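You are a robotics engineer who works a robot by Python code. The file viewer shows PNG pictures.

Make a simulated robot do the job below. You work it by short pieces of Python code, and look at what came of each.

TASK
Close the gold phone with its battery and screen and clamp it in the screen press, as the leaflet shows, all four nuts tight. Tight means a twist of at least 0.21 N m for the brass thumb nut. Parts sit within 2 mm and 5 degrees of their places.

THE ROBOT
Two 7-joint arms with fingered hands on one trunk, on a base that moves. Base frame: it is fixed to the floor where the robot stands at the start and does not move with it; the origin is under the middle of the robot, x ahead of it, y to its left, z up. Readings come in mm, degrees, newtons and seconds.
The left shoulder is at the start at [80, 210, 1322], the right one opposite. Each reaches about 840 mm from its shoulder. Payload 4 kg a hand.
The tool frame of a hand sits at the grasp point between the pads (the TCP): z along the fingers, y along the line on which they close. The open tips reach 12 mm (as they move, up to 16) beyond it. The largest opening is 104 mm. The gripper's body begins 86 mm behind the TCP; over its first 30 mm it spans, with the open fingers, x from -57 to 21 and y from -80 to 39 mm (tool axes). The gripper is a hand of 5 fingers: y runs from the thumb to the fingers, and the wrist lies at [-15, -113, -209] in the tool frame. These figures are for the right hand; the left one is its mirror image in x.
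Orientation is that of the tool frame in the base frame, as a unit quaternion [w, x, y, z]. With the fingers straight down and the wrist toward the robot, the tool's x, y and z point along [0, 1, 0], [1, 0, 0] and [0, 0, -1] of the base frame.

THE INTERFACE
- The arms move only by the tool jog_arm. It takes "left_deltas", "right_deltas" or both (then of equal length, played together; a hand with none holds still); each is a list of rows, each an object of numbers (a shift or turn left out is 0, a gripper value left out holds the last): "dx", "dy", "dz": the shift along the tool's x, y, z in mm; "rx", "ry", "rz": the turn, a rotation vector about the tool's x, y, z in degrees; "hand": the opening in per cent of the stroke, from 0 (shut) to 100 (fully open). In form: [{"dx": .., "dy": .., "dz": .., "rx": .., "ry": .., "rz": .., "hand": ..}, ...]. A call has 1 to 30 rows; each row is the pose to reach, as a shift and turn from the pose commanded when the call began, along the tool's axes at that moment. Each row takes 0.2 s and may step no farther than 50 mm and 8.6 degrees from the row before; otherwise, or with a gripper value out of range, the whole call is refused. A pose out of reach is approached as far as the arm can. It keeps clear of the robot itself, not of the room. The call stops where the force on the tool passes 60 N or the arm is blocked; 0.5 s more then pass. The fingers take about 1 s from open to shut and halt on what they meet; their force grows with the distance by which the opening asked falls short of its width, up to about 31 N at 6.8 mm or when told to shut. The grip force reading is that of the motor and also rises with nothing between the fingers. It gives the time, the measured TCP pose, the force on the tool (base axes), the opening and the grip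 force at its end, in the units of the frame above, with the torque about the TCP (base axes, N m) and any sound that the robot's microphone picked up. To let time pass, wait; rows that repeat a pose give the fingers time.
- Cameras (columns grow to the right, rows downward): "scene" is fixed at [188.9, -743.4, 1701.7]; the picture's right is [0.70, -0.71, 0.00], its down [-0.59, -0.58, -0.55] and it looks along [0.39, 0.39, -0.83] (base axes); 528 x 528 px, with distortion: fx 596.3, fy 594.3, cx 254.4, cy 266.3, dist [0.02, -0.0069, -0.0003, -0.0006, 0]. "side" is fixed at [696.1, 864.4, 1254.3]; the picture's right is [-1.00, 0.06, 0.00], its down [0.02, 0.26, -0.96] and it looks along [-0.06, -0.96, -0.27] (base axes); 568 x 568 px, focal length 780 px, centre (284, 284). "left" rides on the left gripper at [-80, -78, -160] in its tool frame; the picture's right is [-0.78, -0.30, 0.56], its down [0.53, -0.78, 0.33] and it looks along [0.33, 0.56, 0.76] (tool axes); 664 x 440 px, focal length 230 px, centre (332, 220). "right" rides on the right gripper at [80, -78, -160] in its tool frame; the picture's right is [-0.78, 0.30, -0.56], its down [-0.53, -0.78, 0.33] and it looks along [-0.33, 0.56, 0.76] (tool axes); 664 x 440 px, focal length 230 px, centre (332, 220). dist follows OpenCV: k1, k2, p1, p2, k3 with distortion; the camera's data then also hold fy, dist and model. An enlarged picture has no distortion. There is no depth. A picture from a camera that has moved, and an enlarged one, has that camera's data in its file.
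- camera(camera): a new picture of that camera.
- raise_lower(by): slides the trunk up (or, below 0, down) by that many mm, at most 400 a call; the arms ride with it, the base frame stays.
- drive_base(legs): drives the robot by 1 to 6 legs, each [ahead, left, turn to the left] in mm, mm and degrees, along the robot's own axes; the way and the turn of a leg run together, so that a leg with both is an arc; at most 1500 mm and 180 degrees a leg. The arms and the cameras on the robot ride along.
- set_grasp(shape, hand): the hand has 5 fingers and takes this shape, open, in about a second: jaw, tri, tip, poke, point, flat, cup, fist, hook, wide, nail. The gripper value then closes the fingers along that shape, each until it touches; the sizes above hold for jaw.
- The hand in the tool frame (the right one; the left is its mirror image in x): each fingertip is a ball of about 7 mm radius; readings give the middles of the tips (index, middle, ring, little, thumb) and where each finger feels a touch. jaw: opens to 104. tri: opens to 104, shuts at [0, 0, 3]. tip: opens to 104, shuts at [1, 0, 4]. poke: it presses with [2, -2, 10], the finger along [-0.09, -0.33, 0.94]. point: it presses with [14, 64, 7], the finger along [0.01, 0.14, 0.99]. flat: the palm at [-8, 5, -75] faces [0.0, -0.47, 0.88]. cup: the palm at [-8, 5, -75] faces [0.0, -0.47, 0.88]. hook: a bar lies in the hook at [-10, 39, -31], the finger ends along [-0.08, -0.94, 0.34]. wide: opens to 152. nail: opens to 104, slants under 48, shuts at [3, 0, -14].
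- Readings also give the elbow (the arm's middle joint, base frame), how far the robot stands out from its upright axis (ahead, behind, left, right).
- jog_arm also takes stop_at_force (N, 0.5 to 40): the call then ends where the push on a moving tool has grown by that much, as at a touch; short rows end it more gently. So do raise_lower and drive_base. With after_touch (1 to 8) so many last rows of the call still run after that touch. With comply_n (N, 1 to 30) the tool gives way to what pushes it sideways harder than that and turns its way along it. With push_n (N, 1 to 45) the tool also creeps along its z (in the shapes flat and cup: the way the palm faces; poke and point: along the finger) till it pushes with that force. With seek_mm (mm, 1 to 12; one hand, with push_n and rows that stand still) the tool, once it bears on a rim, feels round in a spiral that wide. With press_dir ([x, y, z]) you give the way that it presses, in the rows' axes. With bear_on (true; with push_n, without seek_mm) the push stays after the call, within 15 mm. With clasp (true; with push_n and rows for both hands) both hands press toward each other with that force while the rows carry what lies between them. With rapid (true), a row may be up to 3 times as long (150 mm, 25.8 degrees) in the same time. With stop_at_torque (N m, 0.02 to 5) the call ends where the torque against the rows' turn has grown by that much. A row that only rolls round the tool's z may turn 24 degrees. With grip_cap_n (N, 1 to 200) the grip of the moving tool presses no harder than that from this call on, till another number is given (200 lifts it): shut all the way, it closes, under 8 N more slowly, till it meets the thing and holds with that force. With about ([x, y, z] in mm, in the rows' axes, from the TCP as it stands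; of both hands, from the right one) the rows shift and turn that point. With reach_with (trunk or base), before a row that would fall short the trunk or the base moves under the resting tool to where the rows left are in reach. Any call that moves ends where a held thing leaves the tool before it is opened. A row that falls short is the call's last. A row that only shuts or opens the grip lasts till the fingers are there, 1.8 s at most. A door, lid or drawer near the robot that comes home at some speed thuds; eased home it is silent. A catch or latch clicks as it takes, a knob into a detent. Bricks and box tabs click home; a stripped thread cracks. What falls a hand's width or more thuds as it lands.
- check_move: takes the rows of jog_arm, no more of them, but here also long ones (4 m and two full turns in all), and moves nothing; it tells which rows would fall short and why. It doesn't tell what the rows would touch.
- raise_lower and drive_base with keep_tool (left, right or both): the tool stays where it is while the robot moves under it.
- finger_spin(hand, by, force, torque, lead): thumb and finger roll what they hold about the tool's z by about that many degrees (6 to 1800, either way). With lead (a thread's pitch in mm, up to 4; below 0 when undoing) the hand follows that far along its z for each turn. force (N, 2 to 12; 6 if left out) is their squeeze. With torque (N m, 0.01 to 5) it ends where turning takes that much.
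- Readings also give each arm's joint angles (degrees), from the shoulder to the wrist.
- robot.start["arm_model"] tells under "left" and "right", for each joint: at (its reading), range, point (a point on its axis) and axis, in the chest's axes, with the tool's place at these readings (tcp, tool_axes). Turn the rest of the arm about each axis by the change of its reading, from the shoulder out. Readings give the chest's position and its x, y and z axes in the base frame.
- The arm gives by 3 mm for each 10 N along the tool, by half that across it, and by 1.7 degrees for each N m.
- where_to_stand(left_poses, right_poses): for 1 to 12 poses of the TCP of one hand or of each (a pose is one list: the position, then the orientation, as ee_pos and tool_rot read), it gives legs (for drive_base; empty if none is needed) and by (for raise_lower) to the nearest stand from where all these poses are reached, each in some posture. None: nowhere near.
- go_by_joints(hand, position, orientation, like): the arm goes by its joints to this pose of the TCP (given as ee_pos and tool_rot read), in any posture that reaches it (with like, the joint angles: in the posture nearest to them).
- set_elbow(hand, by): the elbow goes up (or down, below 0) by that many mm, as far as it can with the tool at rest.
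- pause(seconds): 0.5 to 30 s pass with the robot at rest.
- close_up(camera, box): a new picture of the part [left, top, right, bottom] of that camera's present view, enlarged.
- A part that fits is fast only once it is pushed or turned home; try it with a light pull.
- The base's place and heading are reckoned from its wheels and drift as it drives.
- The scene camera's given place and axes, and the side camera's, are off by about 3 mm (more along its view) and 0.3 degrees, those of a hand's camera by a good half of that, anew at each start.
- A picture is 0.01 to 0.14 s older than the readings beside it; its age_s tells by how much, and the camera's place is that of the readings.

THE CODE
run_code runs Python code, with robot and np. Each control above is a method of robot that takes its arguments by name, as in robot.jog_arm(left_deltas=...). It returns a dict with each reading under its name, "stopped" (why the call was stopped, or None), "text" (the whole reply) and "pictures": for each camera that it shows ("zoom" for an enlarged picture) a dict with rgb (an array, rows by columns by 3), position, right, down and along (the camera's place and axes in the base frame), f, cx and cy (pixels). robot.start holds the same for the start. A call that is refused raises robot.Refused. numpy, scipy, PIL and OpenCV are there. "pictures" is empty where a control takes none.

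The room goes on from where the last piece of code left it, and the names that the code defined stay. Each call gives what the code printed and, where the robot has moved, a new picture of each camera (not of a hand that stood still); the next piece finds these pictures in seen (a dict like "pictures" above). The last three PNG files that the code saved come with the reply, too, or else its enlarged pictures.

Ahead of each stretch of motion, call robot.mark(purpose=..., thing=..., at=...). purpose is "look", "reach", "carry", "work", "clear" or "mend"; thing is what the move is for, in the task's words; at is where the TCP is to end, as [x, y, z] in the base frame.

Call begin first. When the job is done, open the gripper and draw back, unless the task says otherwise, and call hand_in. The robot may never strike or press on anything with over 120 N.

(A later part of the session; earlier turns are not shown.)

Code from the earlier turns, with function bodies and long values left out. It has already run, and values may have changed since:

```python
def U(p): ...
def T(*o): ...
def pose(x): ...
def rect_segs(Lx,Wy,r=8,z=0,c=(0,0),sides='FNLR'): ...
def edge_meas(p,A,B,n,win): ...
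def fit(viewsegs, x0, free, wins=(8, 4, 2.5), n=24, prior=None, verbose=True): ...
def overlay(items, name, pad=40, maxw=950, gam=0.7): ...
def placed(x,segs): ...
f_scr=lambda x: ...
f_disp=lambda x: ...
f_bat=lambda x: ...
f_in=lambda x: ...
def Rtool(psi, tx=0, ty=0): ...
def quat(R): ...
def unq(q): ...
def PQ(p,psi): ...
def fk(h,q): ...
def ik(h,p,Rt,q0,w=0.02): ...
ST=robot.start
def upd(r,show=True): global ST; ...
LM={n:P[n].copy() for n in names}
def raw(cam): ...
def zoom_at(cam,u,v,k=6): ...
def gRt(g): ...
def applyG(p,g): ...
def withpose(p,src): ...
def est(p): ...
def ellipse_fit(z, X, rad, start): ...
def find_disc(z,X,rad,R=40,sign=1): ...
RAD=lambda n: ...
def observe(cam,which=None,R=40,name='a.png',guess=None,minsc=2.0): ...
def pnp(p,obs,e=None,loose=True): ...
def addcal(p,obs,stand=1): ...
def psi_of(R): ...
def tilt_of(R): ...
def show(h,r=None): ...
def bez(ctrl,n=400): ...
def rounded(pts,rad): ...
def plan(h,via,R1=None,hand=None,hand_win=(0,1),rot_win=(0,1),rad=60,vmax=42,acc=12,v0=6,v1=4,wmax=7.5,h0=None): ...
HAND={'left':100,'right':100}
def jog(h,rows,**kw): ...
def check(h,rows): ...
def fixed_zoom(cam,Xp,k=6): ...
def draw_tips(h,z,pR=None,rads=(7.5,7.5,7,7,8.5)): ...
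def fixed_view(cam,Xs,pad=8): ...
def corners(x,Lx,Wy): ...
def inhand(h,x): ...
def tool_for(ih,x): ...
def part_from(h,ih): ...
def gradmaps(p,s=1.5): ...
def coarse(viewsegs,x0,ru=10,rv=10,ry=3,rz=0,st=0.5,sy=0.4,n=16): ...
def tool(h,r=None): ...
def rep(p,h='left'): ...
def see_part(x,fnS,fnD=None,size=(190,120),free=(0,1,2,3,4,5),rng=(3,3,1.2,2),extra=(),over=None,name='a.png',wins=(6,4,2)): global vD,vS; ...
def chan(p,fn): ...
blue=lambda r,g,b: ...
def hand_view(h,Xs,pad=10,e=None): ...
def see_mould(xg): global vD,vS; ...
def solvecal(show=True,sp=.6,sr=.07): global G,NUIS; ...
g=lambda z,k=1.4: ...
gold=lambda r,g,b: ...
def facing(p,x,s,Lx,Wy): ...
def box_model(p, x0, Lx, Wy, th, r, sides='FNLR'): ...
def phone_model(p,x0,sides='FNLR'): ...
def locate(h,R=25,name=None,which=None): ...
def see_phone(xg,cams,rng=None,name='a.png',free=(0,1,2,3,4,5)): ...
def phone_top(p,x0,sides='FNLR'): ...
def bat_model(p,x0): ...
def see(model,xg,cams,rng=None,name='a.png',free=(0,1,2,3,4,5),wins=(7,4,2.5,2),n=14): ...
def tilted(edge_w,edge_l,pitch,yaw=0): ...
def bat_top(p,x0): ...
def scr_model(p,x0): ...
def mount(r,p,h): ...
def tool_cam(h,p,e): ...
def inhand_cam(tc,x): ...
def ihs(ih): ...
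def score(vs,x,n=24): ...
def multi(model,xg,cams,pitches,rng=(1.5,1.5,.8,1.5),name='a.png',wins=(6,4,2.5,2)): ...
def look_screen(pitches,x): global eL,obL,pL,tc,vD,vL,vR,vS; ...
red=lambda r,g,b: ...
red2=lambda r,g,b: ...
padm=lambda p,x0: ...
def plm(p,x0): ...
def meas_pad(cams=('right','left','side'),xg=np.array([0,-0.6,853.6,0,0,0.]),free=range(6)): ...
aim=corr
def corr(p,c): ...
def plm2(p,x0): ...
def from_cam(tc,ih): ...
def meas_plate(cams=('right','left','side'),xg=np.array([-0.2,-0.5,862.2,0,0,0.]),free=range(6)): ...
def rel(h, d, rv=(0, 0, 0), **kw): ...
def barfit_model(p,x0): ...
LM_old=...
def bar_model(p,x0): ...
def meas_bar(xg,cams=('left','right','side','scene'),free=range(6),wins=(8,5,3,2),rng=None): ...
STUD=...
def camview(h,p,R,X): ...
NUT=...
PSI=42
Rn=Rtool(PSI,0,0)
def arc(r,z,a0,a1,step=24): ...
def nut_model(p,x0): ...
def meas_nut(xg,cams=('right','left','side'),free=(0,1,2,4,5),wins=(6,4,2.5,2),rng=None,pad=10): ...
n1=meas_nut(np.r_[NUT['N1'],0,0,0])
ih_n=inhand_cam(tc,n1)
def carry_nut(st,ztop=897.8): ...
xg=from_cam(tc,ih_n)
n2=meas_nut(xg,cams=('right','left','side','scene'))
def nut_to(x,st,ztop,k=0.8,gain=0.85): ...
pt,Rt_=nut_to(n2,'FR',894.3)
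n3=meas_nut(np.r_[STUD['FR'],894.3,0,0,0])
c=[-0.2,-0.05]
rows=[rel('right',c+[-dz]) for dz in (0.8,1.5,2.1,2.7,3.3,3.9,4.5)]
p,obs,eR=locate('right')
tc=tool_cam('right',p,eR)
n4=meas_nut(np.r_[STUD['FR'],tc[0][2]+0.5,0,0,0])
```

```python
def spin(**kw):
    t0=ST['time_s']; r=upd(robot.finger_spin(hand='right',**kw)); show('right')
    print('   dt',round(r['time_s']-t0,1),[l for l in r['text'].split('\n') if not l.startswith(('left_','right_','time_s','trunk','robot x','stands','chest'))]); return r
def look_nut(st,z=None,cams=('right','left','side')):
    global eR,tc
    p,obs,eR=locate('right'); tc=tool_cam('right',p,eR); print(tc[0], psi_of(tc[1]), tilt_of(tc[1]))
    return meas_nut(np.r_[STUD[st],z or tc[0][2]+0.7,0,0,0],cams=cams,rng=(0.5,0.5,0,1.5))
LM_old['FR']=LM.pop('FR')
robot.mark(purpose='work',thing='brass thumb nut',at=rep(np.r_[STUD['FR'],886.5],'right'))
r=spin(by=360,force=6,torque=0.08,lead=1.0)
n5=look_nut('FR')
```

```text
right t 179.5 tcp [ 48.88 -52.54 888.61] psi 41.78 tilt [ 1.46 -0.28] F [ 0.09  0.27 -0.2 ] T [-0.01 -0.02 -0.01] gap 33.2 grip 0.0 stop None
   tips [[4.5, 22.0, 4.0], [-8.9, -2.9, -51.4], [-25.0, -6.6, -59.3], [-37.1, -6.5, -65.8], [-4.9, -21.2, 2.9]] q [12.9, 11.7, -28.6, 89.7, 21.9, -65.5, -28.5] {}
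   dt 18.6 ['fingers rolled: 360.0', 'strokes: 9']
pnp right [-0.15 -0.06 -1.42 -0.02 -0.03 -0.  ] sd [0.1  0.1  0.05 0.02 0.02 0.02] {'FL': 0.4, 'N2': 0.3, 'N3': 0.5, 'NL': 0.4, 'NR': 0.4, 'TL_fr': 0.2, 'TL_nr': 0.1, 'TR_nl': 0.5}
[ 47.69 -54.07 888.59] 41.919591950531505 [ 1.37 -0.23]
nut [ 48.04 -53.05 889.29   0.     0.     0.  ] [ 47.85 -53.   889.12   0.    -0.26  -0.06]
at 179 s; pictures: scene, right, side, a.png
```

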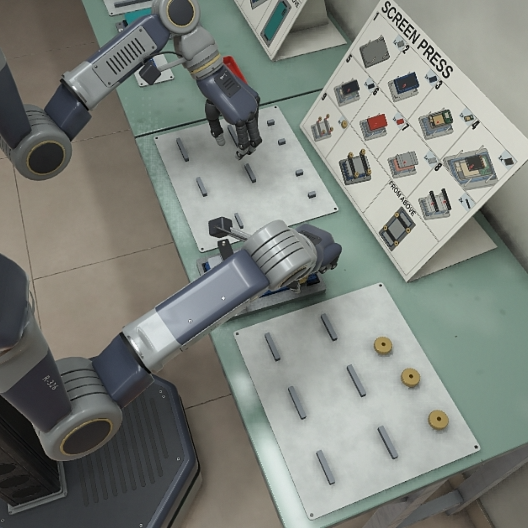

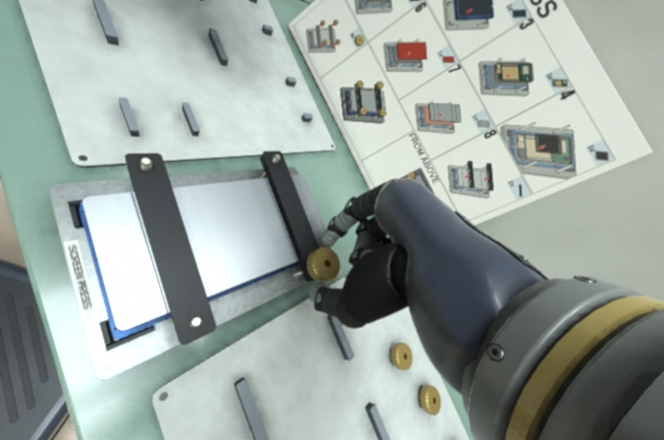

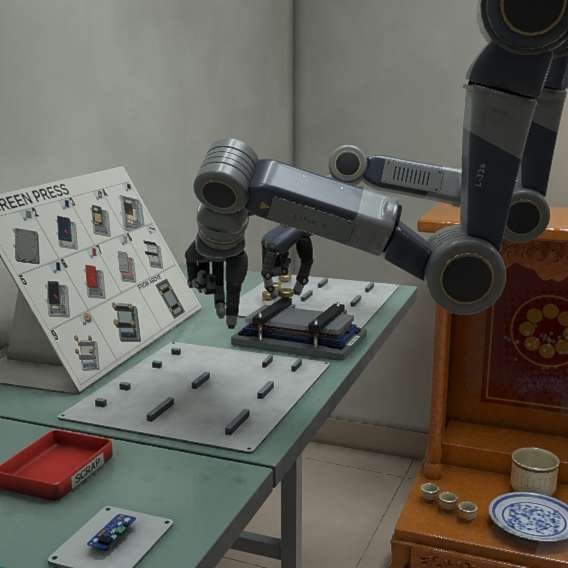

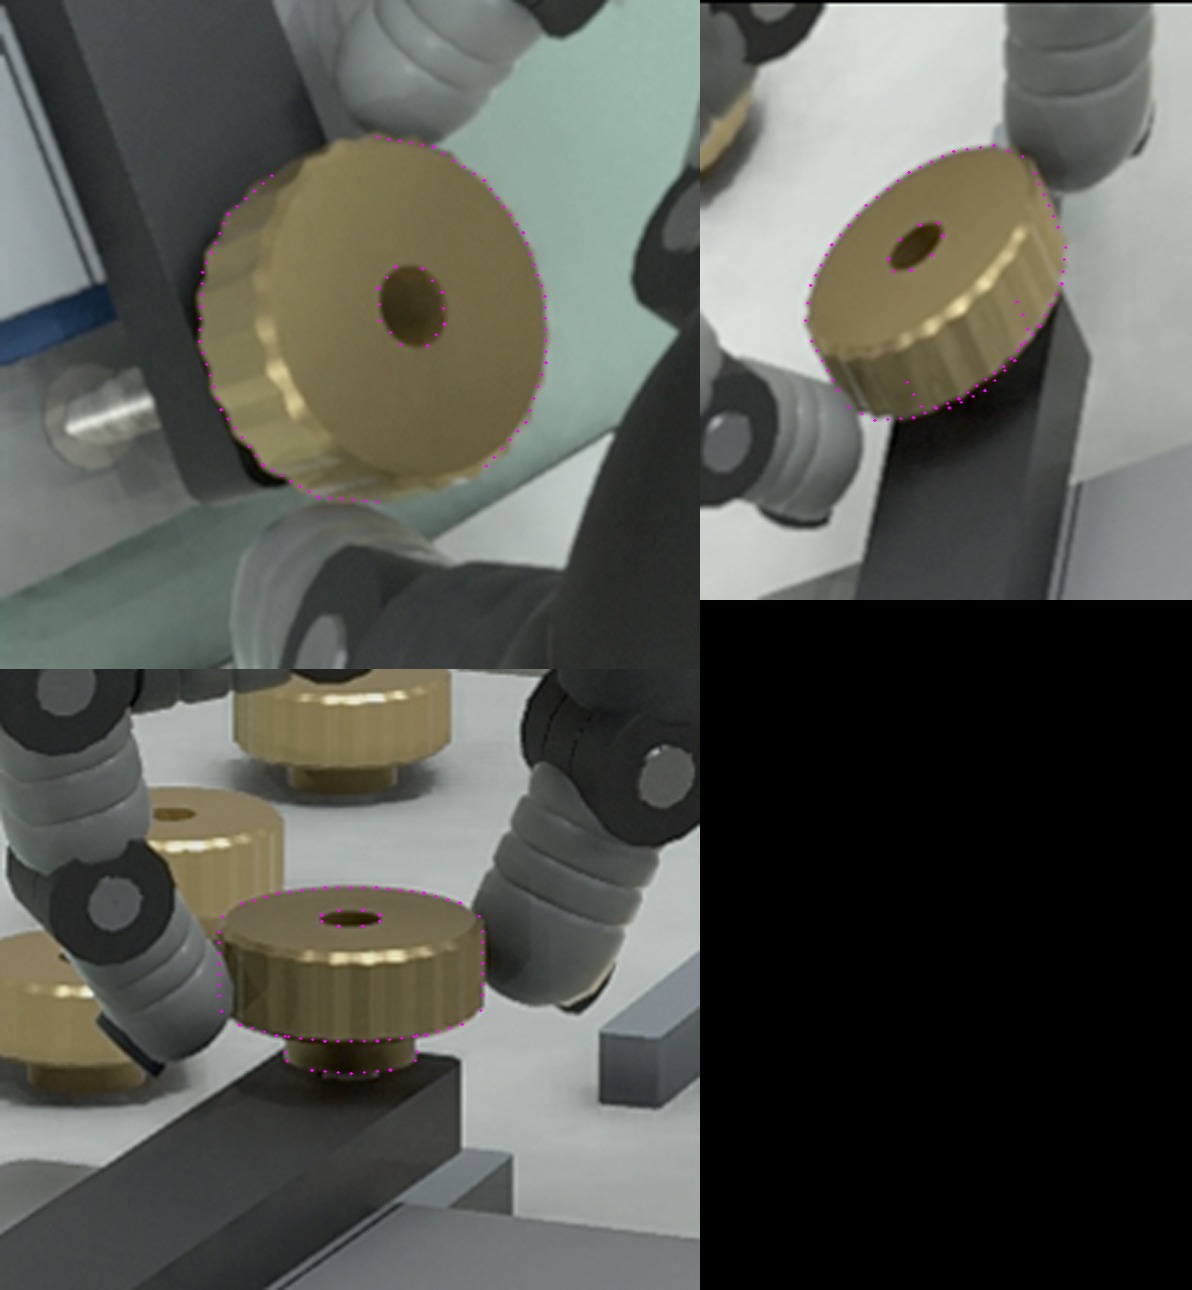

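```python
r=spin(by=600,force=6,torque=0.06,lead=1.0)
n6=look_nut('FR')
```

```text
right t 213.7 tcp [ 48.79 -53.48 886.31] psi 41.78 tilt [ 1.46 -0.28] F [ 0.72 -0.09  0.3 ] T [-0.04  0.01 -0.04] gap 26.8 grip 0.0 stop None
   tips [[4.0, 22.6, 4.9], [-9.2, -3.8, -50.0], [-25.1, -7.8, -58.0], [-36.3, -7.2, -65.3], [-4.9, -21.2, 2.9]] q [12.9, 11.7, -28.6, 89.3, 21.9, -65.1, -28.7] {}
   dt 34.2 ['fingers rolled: 602.0', 'strokes: 16']
pnp right [ 0.92 -0.54  1.55  0.08 -0.09 -0.08] sd [0.1  0.1  0.05 0.02 0.02 0.02] {'FL': 0.4, 'N2': 0.3, 'N3': 0.6, 'NL': 0.5, 'NR': 0.4, 'TL_fr': 0.2, 'TL_nr': 0.1, 'TR_nl': 0.5}
[ 48.15 -54.2  886.53] 41.91566269092358 [ 1.36 -0.24]
nut [ 48.04 -53.05 887.23   0.     0.     0.  ] [ 47.85 -52.98 886.84   0.    -0.1   -0.13]
at 214 s; pictures: scene, right, side, a.png
```

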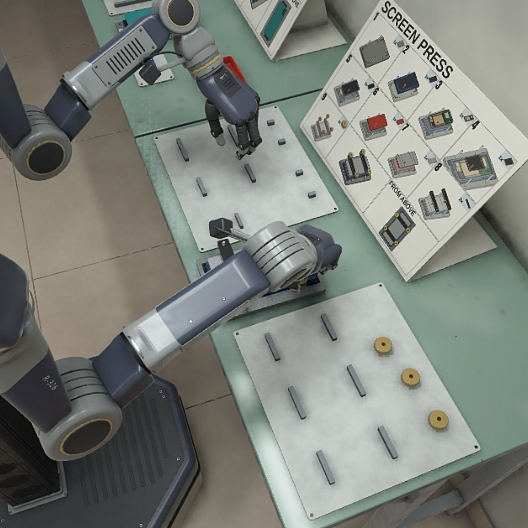

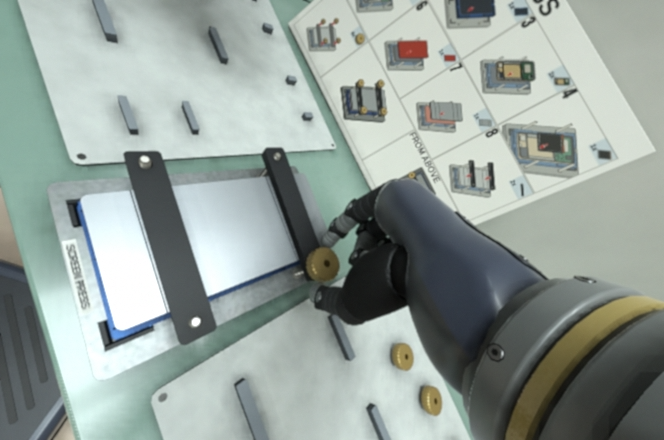

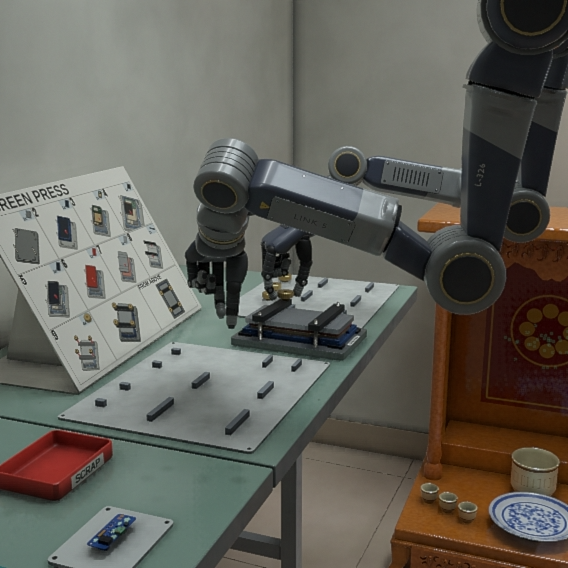

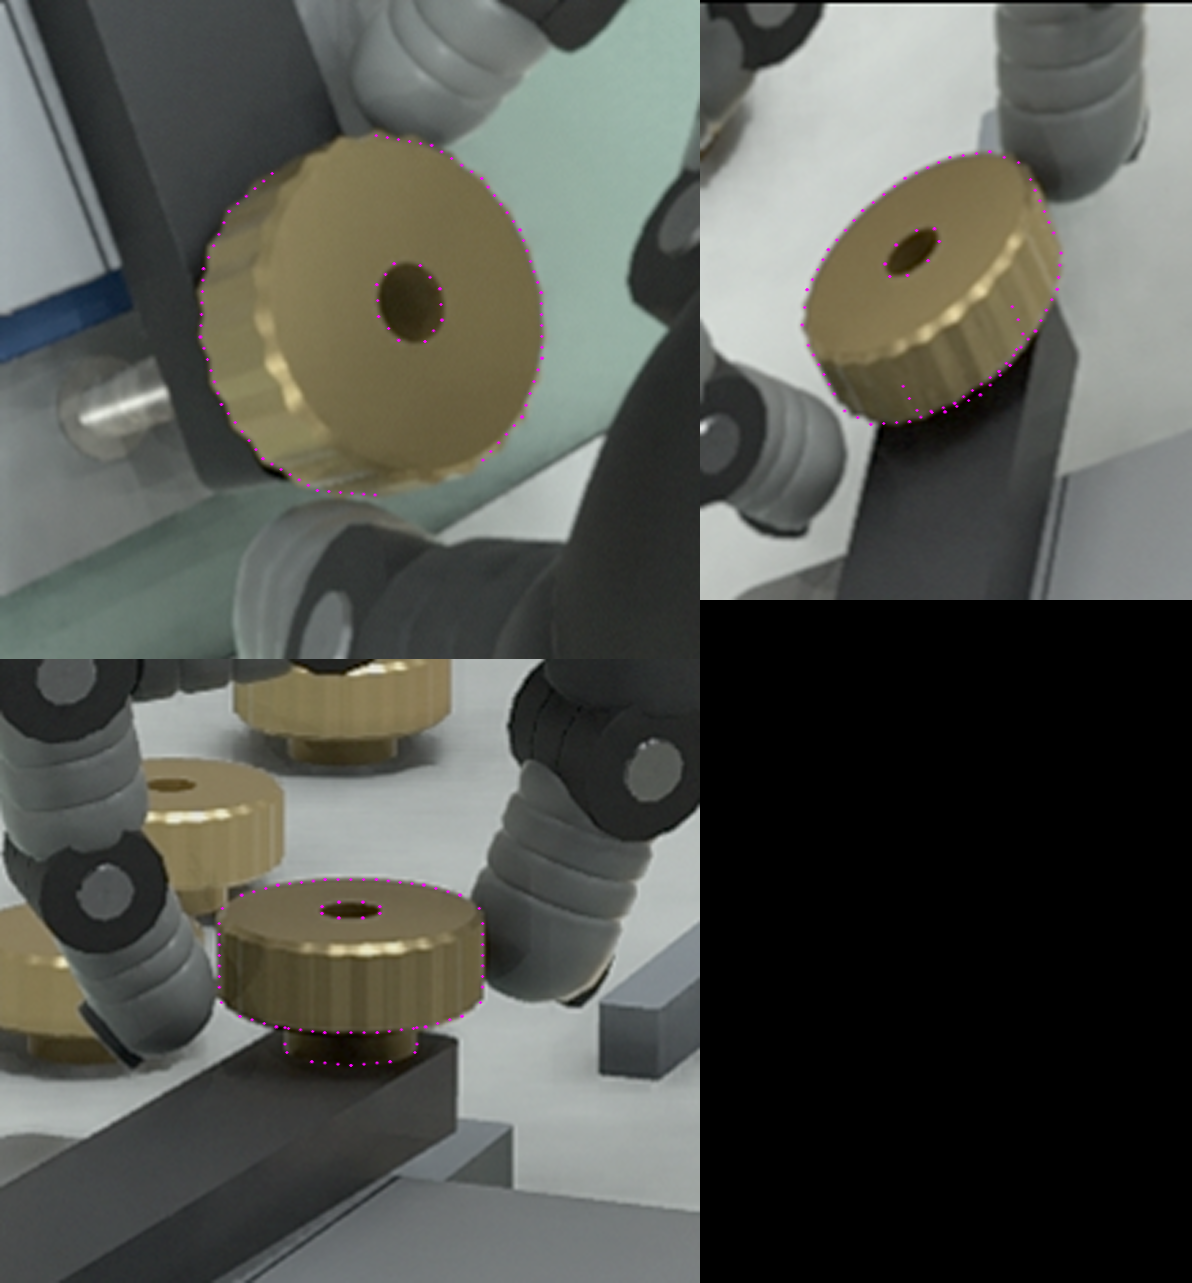

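```python
BARF=meas_bar(np.array([48.2,0,872.3,0,0.3,0.]),cams=('left','right','side'))
```

```text
[(12, 0.4, 0.4), (13, -0.0, 0.1), (4, 0.6, 0.6), (4, 0.5, 0.7), (13, -0.2, 0.3), (4, 0.0, 0.4), (11, -0.1, 0.2), (14, 0.3, 0.3), (14, -0.0, 0.1), (6, 0.0, 0.6), (13, -0.1, 0.1), (7, 0.1, 0.8), (8, 0.6, 0.8), (13, -0.1, 0.2), (8, -0.0, 0.4), (4, 0.4, 0.6), 0]
[ 48.2   0.  872.3   0.    0.3   0. ] [ 49.5    1.49 872.18  -0.95   0.53  -0.58]
at 214 s; pictures: a.png
```

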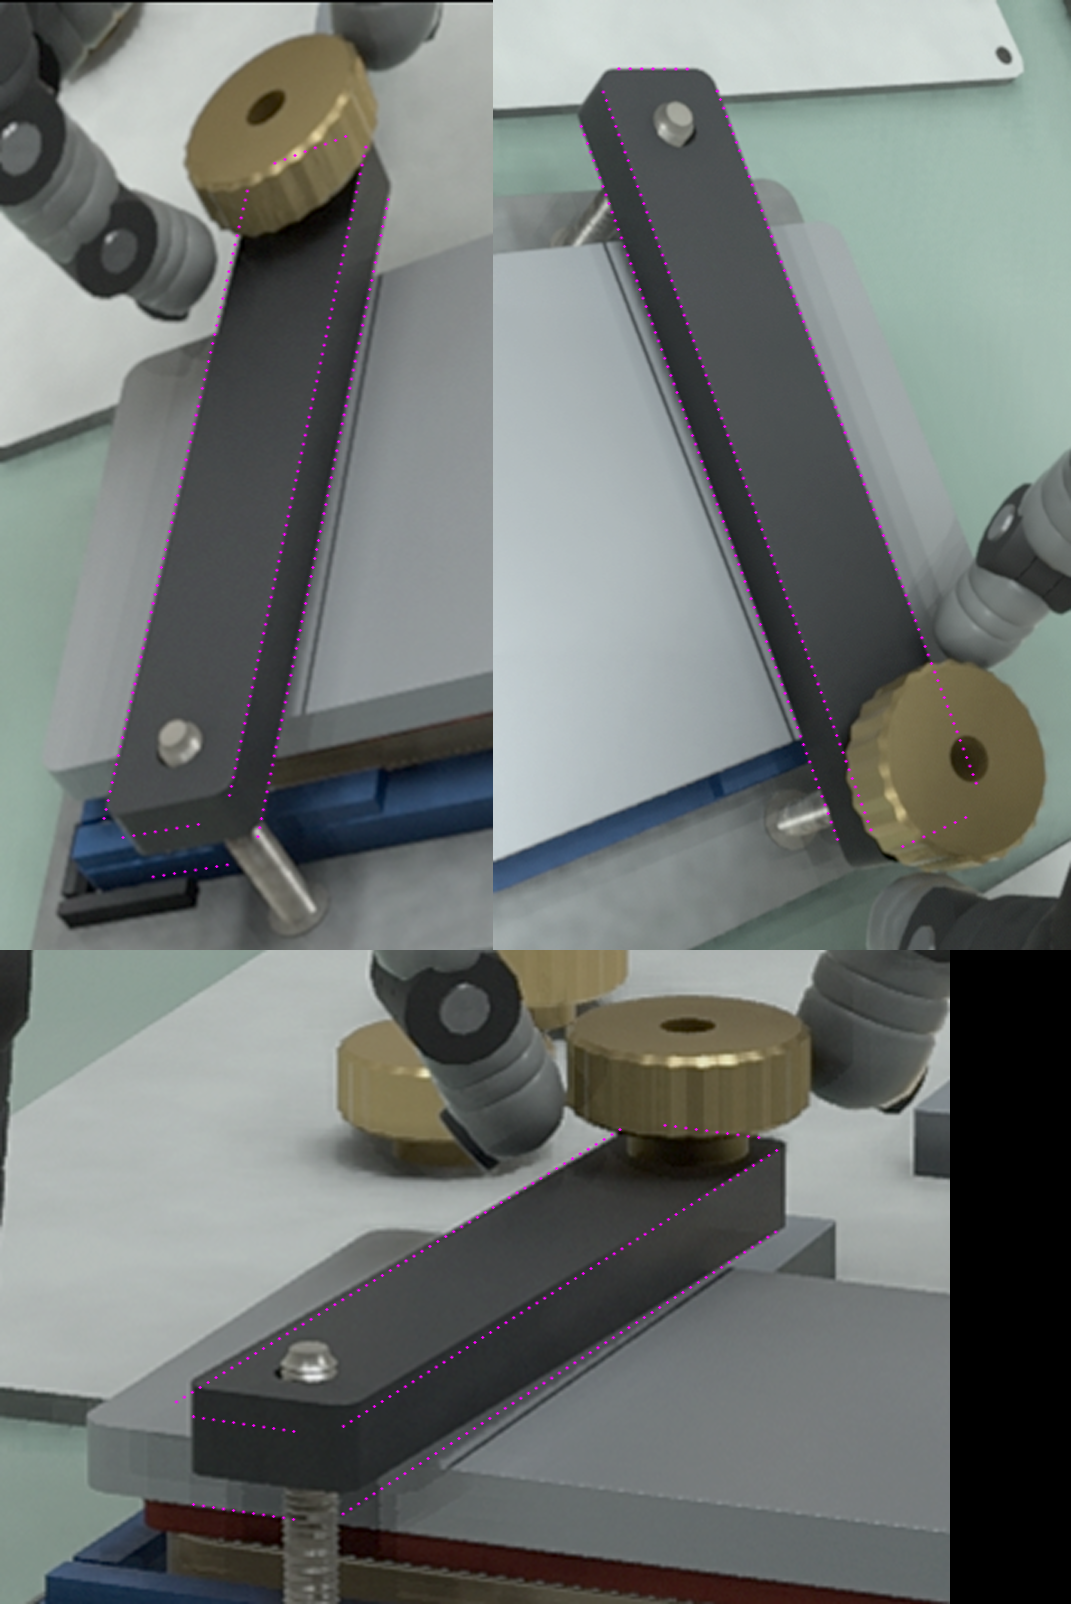

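```python
robot.mark(purpose='mend',thing='brass thumb nut',at=rep(np.r_[STUD['FR'],886.5],'right'))
r=spin(by=-80,force=6)
n7=look_nut('FR')
BARF=meas_bar(np.array([48.2,0,872.1,0,0.1,0.]),cams=('left','right','side'))
```

```text
right t 224.5 tcp [ 48.92 -53.52 886.51] psi 41.78 tilt [ 1.46 -0.28] F [ 0.4   0.31 -0.2 ] T [0.03 0.03 0.02] gap 29.9 grip 0.1 stop None
   tips [[0.4, 24.3, 4.2], [-7.8, -4.2, -50.8], [-25.1, -7.8, -58.0], [-36.3, -7.2, -65.3], [0.0, -24.6, 3.0]] q [12.9, 11.7, -28.6, 89.3, 22.0, -65.1, -28.7] {}
   dt 10.8 ['fingers rolled: -80.0', 'strokes: 4']
pnp right [ 0.84 -0.5   1.5   0.08 -0.08 -0.08] sd [0.11 0.1  0.05 0.02 0.02 0.02] {'FL': 0.5, 'N2': 0.3, 'N3': 0.6, 'NL': 0.5, 'NR': 0.4, 'TL_fr': 0.2, 'TL_nr': 0.1, 'TR_nl': 0.5}
[ 48.26 -54.24 886.66] 41.923088912566605 [ 1.38 -0.24]
nut [ 48.04 -53.05 887.36   0.     0.     0.  ] [ 47.87 -53.   887.1    0.    -0.07  -0.18]
   [(14, 0.5, 0.5), (14, 0.3, 0.3), (14, -0.0, 0.2), (9, -0.3, 0.8), (14, -0.5, 0.5), (14, 0.3, 0.3), (12, 0.1, 0.1), (14, 0.9, 0.9), (14, -0.1, 0.1), (7, -0.5, 0.6), (13, -0.2, 0.2), (14, 0.1, 0.1), (14, 0.4, 0.4), (14, -0.2, 0.2), (8, 0.5, 0.5), (13, 0.0, 0.1), (14, -0.2, 0.2)]
[ 48.2   0.  872.1   0.    0.1   0. ] [ 48.16  -0.1  871.96  -0.14   0.29   0.02]
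at 224 s; pictures: scene, side, a.png
```

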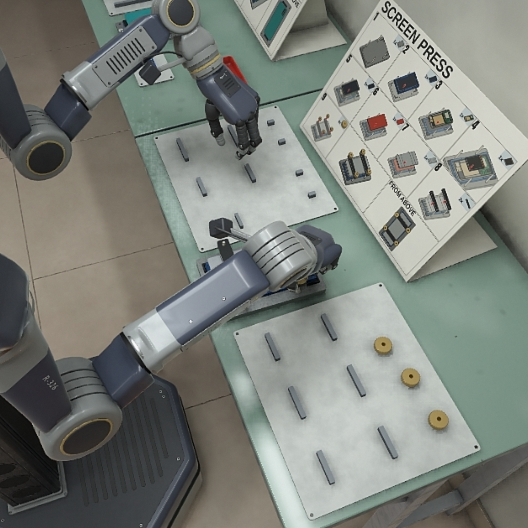

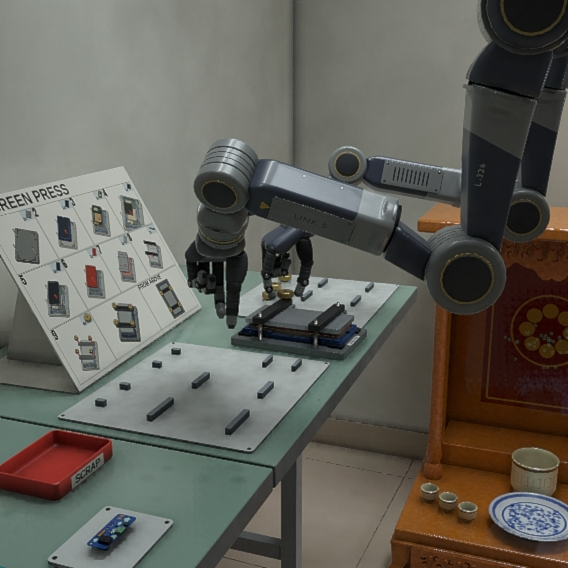

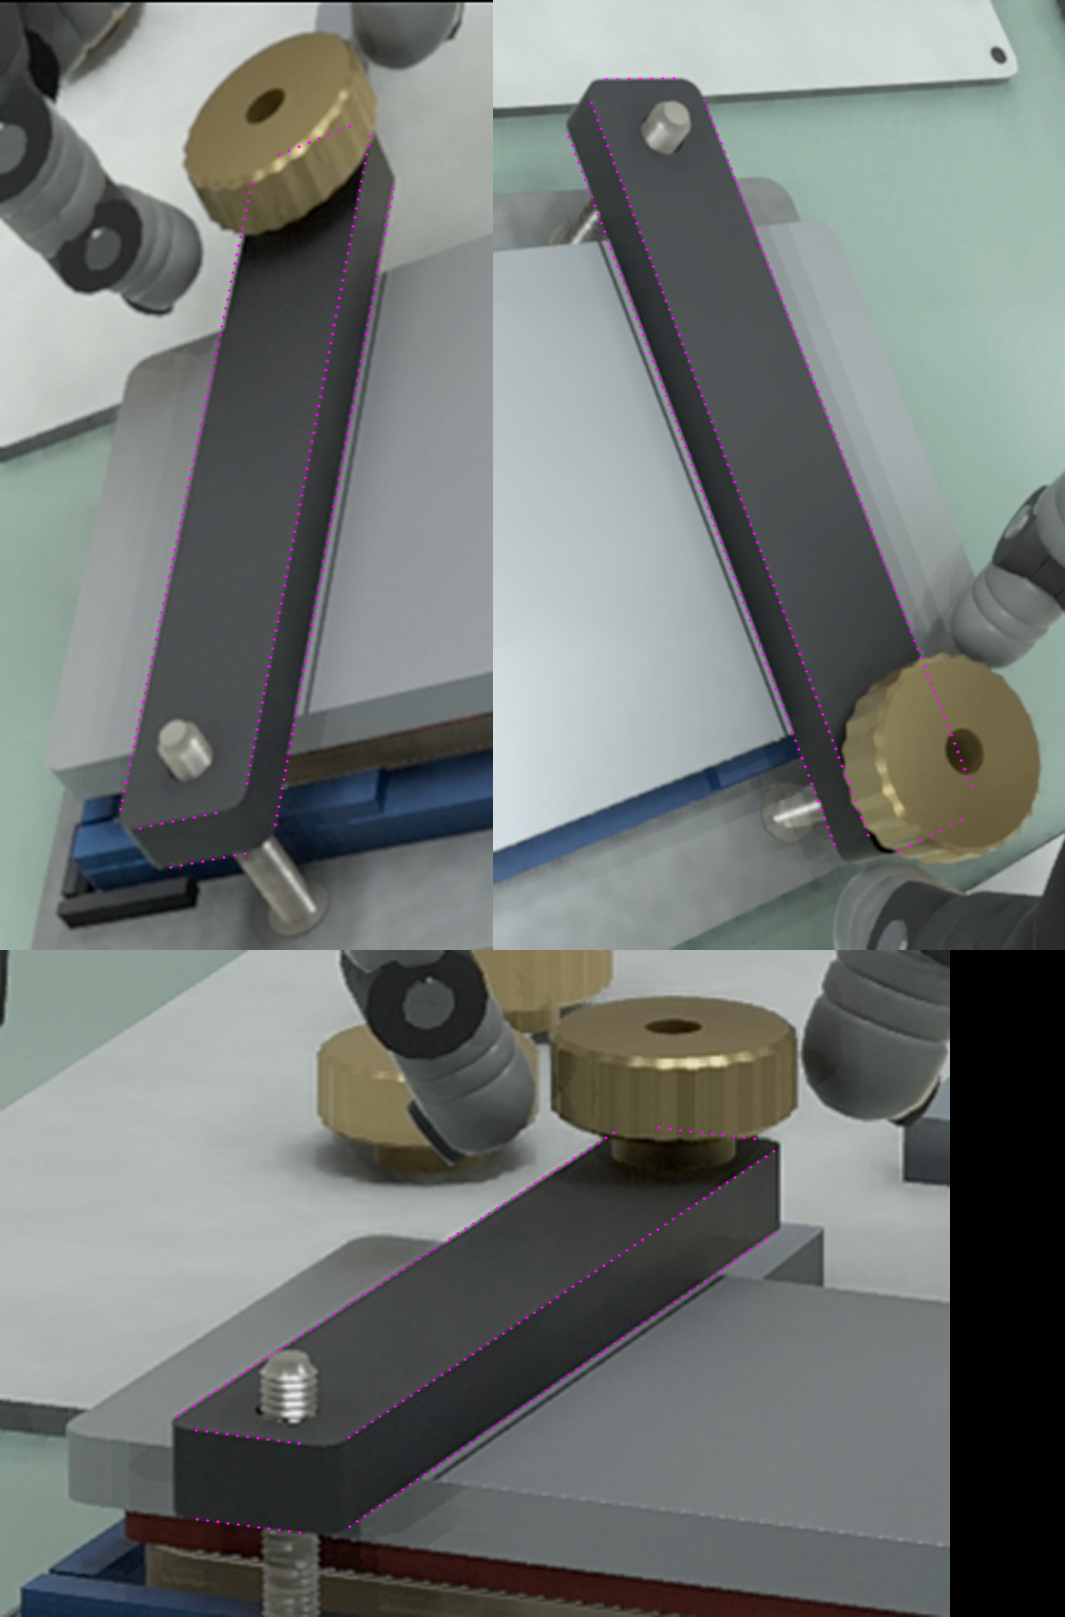

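```python
def reach_nut(k):
    global eR,tc
    p0,R0=tool('right'); HAND['right']=36
    pg=np.r_[(NUT[k]-Rn@np.array([0.5,0.3,0]))[:2],837.8]
    off=p0-tc[0]; off[2]=0
    robot.mark(purpose='reach',thing='brass thumb nut',at=rep(pg,'right'))
    via=[np.r_[p0[:2],922],np.r_[pg[:2]+off[:2],905],pg+off+[0,0,4.5]]
    rows=plan('right',via,Rn,hand=42,hand_win=(0,0.08),rot_win=(0.15,0.75),rad=40,vmax=40,acc=9,v0=4,v1=4); print(len(rows))
    r=jog('right',rows)
    p,obs,eR=locate('right'); tc=tool_cam('right',p,eR); print(tc[0], psi_of(tc[1]), tilt_of(tc[1]),'off',tc[0]-pg)
def pinch_nut(k):
    global eR,tc,n1,ih_n
    pt,Rt_=aim('right',tc,np.r_[(NUT[k]-Rn@np.array([0.5,0.5,0]))[:2],837.7],Rtool(PSI,-0.5,0))
    rows=plan('right',[pt],Rt_,vmax=3,acc=2,v0=2.5,v1=1,hand=35)
    last=dict(rows[-1]); rows+= [dict(last,hand=31),dict(last,hand=18)]
    r=jog('right',rows,grip_cap_n=10)
    LM_old[k]=LM.pop(k)
    p,obs,eR=locate('right'); tc=tool_cam('right',p,eR); print(tc[0], psi_of(tc[1]), tilt_of(tc[1]))
    n1=meas_nut(np.r_[NUT[k],0,0,0]); ih_n=inhand_cam(tc,n1); print(ih_n[0])
reach_nut('N2')
n0=meas_nut(np.r_[NUT['N2'],0,0,0])
```

```text
10
right t 227.0 tcp [ 141.44 -192.1   841.31] psi 42.09 tilt [-0.2   0.16] F [-0.45 -0.67 -0.1 ] T [-0.   -0.02 -0.01] gap 41.2 grip 0.0 stop None
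   tips [[0.4, 29.4, 4.1], [-8.9, -3.8, -47.3], [-24.6, -6.6, -55.3], [-36.3, -8.3, -61.4], [-0.2, -29.1, 3.0]] q [21.4, 29.5, -19.8, 58.0, 39.6, -62.4, -55.4] {}
    ["right joints allow a turn about the tool's z of: [150.0, -50.0]"]
pnp right [ 0.45  1.01 -1.01  0.13  0.01 -0.11] sd [0.38 0.23 0.06 0.05 0.1  0.02] {'N2': 0.3, 'N4': 0.2, 'TL_fr': 0.1, 'TR_fl': 0.4, 'TR_fr': 0.1}
[ 141.05 -192.76  841.48] 42.09408173815024 [-0.16  0.25] off [0.42 0.08 3.68]
nut [ 140.52 -192.26  838.17    0.      0.      0.  ] [ 140.38 -192.24  838.25    0.     -0.74   -0.12]
at 227 s; pictures: scene, right, side, a.png
```

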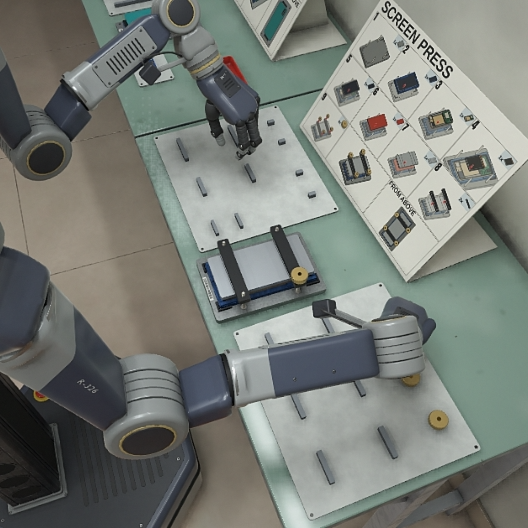

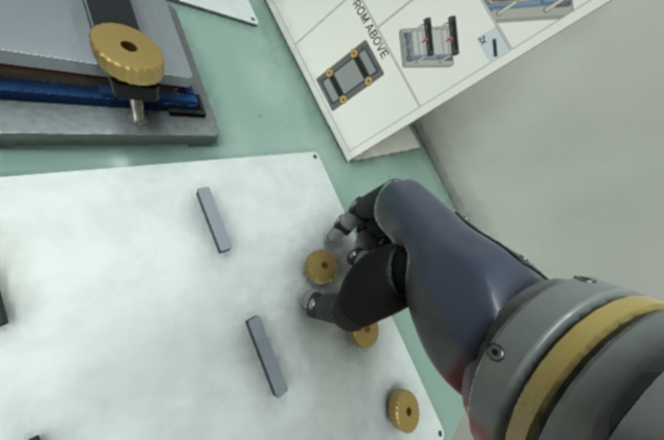

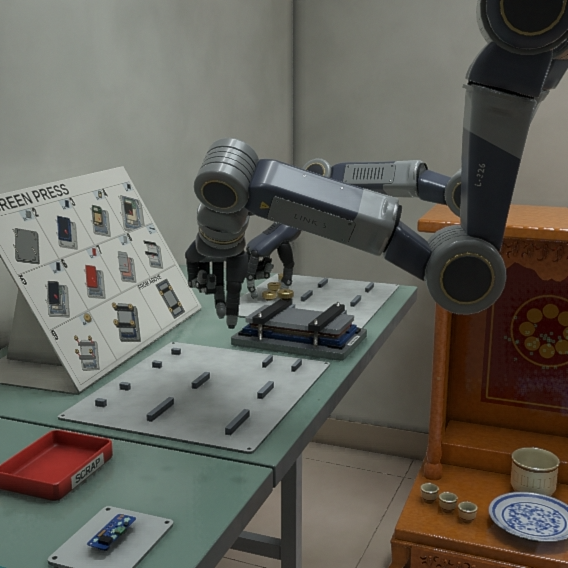

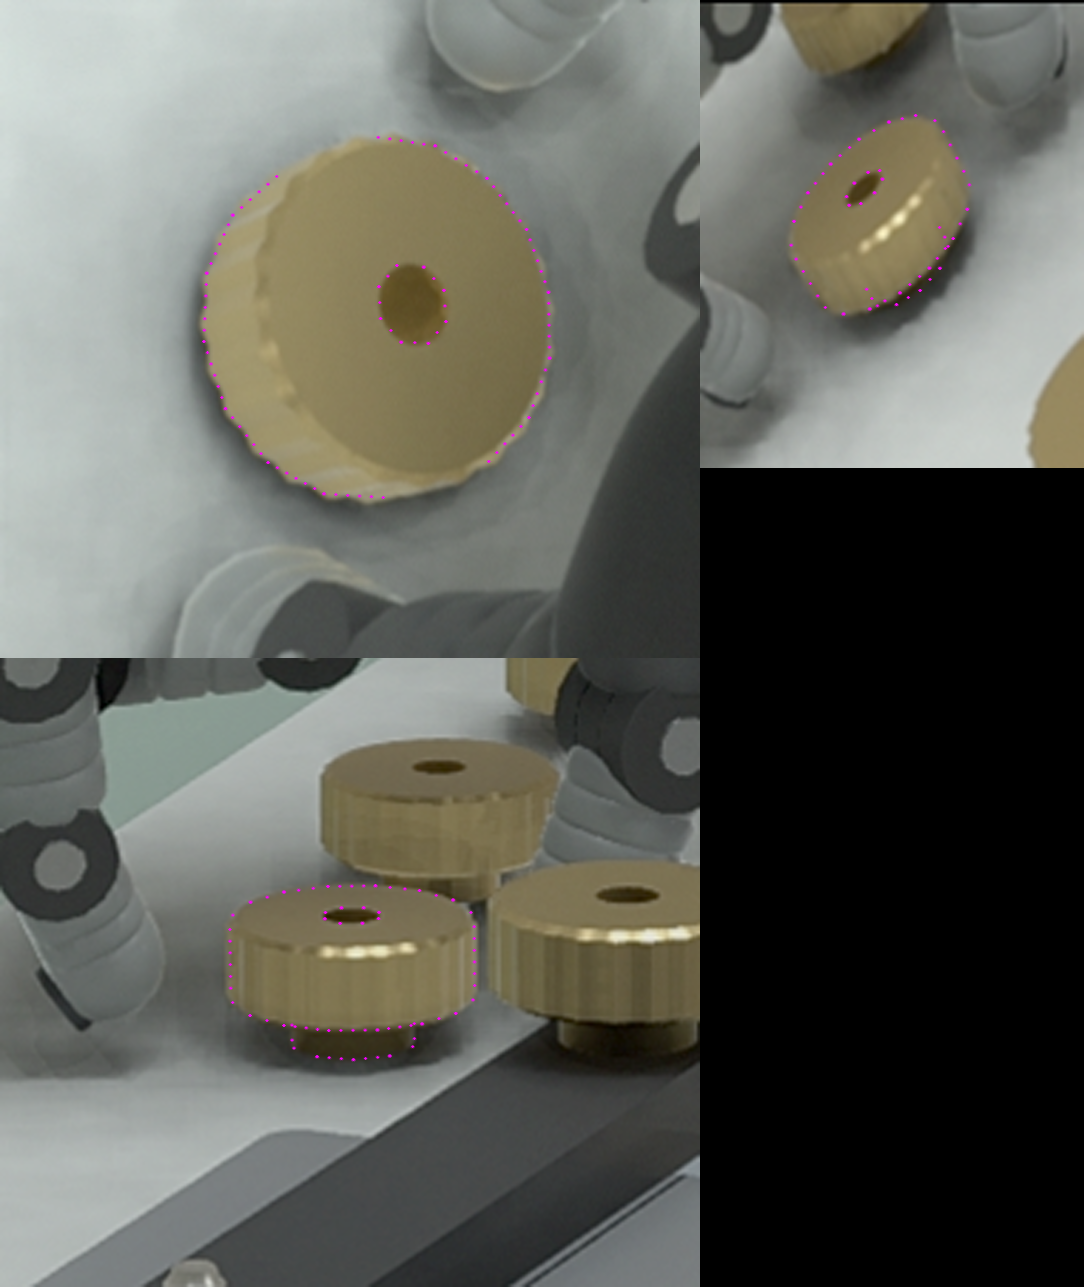

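```python
pinch_nut('N2')
```

```text
right t 229.1 tcp [ 141.92 -193.09  838.41] psi 41.93 tilt [0.25 0.07] F [-0.8   0.27  0.  ] T [-0.01  0.04  0.  ] gap 25.4 grip 10.1 stop None
   tips [[0.3, 19.6, 3.7], [-7.4, -3.4, -53.2], [-23.6, -7.4, -60.5], [-36.1, -8.1, -66.9], [0.7, -18.3, 2.3]] q [21.5, 29.1, -19.7, 57.7, 39.6, -61.5, -56.2] {'right_touch': [[-0.9, 15.2, 4.0], None, None, None, [1.1, -13.6, 3.2]]}
    ["right joints allow a turn about the tool's z of: [150.0, -50.0]"]
pnp right [-0.47  0.15  0.42  0.14  0.05 -0.08] sd [0.43 0.27 0.06 0.06 0.11 0.02] {'N3': 0.3, 'N4': 0.2, 'TL_fr': 0.1, 'TR_fl': 0.2, 'TR_fr': 0.0}
[ 140.69 -193.67  837.39] 42.08684418935056 [0.31 0.07]
nut [ 140.52 -192.26  838.17    0.      0.      0.  ] [ 140.73 -192.04  838.69    0.     -1.29    0.12]
[ 1.19  1.13 -1.29]
at 229 s; pictures: scene, right, side, a.png
```

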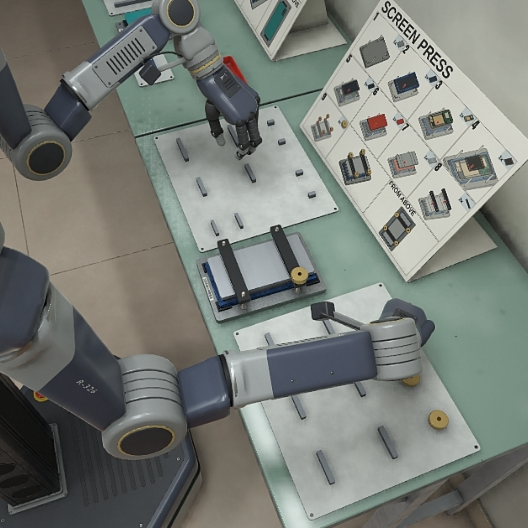

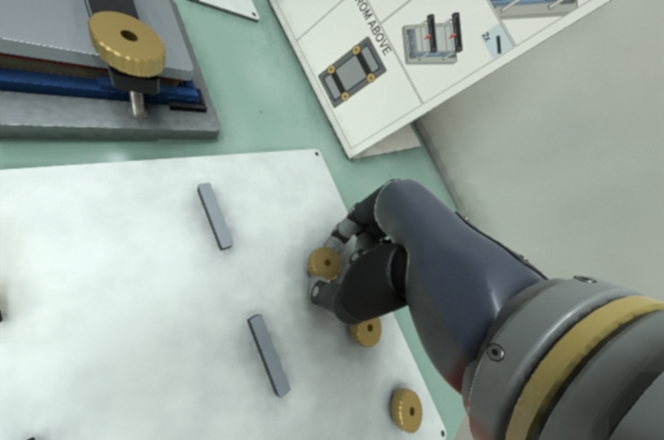

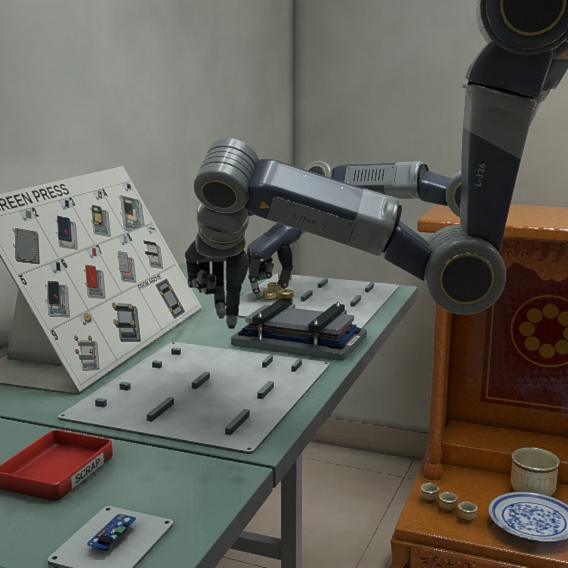

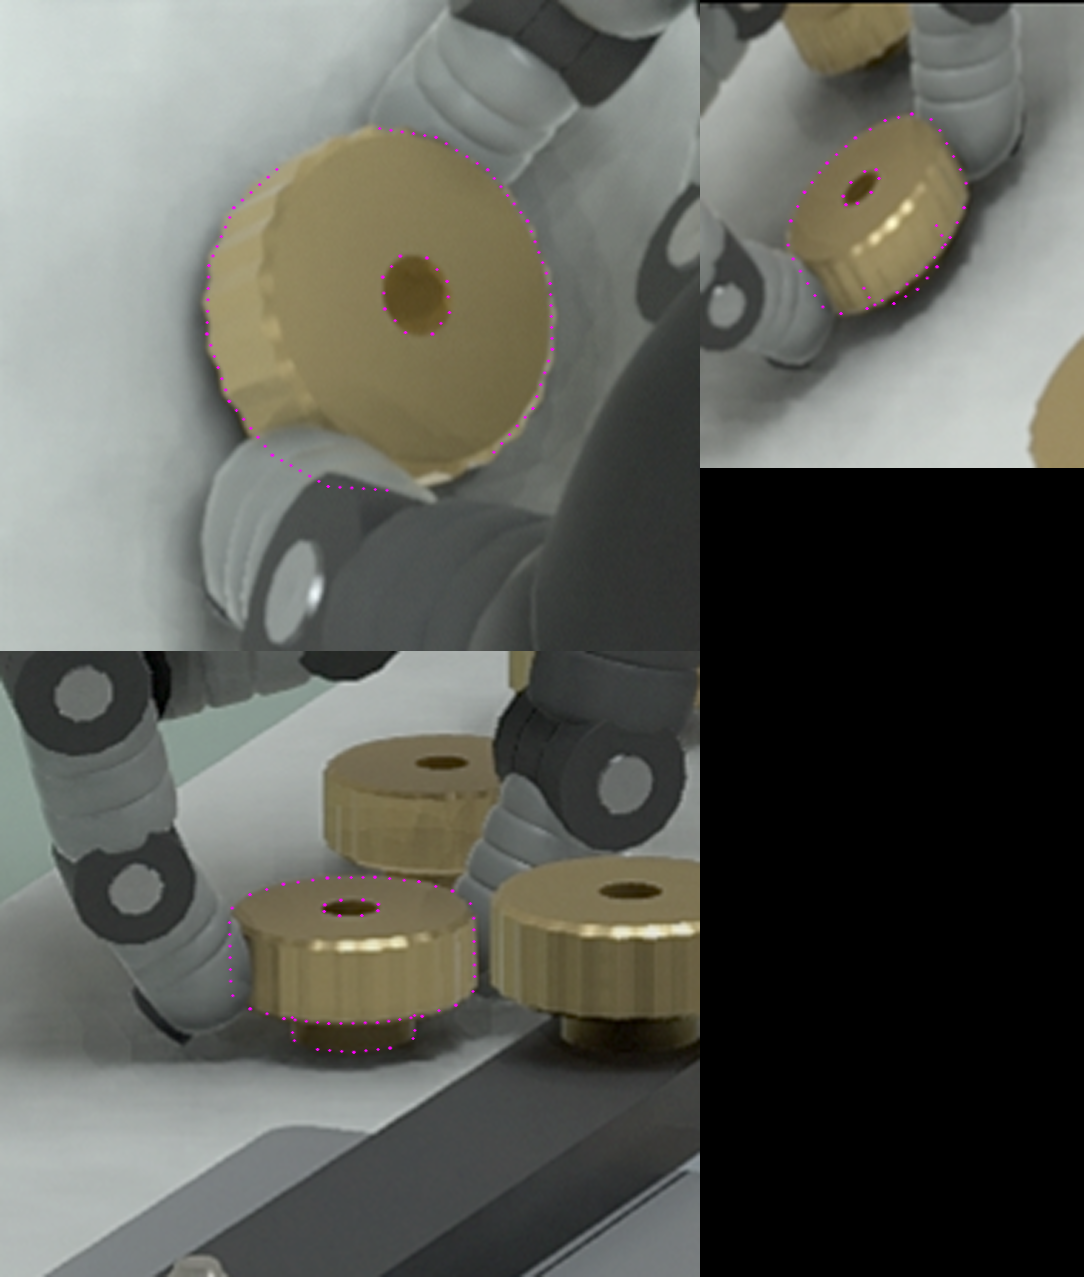

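```python
r=carry_nut('FL',897.5)
p,obs,eR=locate('right'); tc=tool_cam('right',p,eR); print(tc[0], psi_of(tc[1]), tilt_of(tc[1]))
p,obs,eL=locate('left')
xg=from_cam(tc,ih_n)
n2=meas_nut(xg)
_=nut_to(n2,'FL',894.3)
```

```text
14
right t 232.2 tcp [ 45.82  53.87 897.31] psi 41.93 tilt [ 0.2  -0.16] F [ 0.36 -0.05 -0.3 ] T [0.03 0.   0.03] gap 24.2 grip 9.6 stop None
   tips [[0.5, 18.8, 3.4], [-7.9, -2.3, -59.4], [-24.6, -3.7, -64.5], [-36.3, -6.2, -71.0], [0.2, -18.4, 2.8]] q [-2.8, 20.4, -33.1, 82.8, 15.0, -62.9, -6.7] {'right_touch': [[0.0, 13.8, 3.7], None, None, None, [1.5, -12.5, 3.1]]}
    ["right joints allow a turn about the tool's z of: [150.0, -110.0]"]
pnp right [ 0.91  0.38 -1.01  0.14  0.05  0.17] sd [0.19 0.19 0.13 0.05 0.03 0.03] {'NL': 0.3, 'TL_fl': 5.0, 'TL_nr': 2.1, 'TR_fl': 0.2}
[ 46.19  52.32 897.2 ] 41.99705227835264 [0.22 0.19]
pnp left [ 1.02  2.02 -0.21  0.05 -0.12 -0.08] sd [0.46 0.29 0.12 0.06 0.09 0.02] {'FL': 27.4, 'N4': 10.3, 'NL': 0.3, 'NR': 35.9, 'TL_fl': 0.1, 'TL_nr': 0.4, 'TR_nl': 0.3}
nut [ 46.23  53.95 898.5   -0.09  -1.16   0.21] [ 46.56  53.92 897.41  -0.09  -1.44   0.74]
hub offset [-1.64  0.53] z above tip 3.965417968341967
at 232 s; pictures: scene, right, side, a.png
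```

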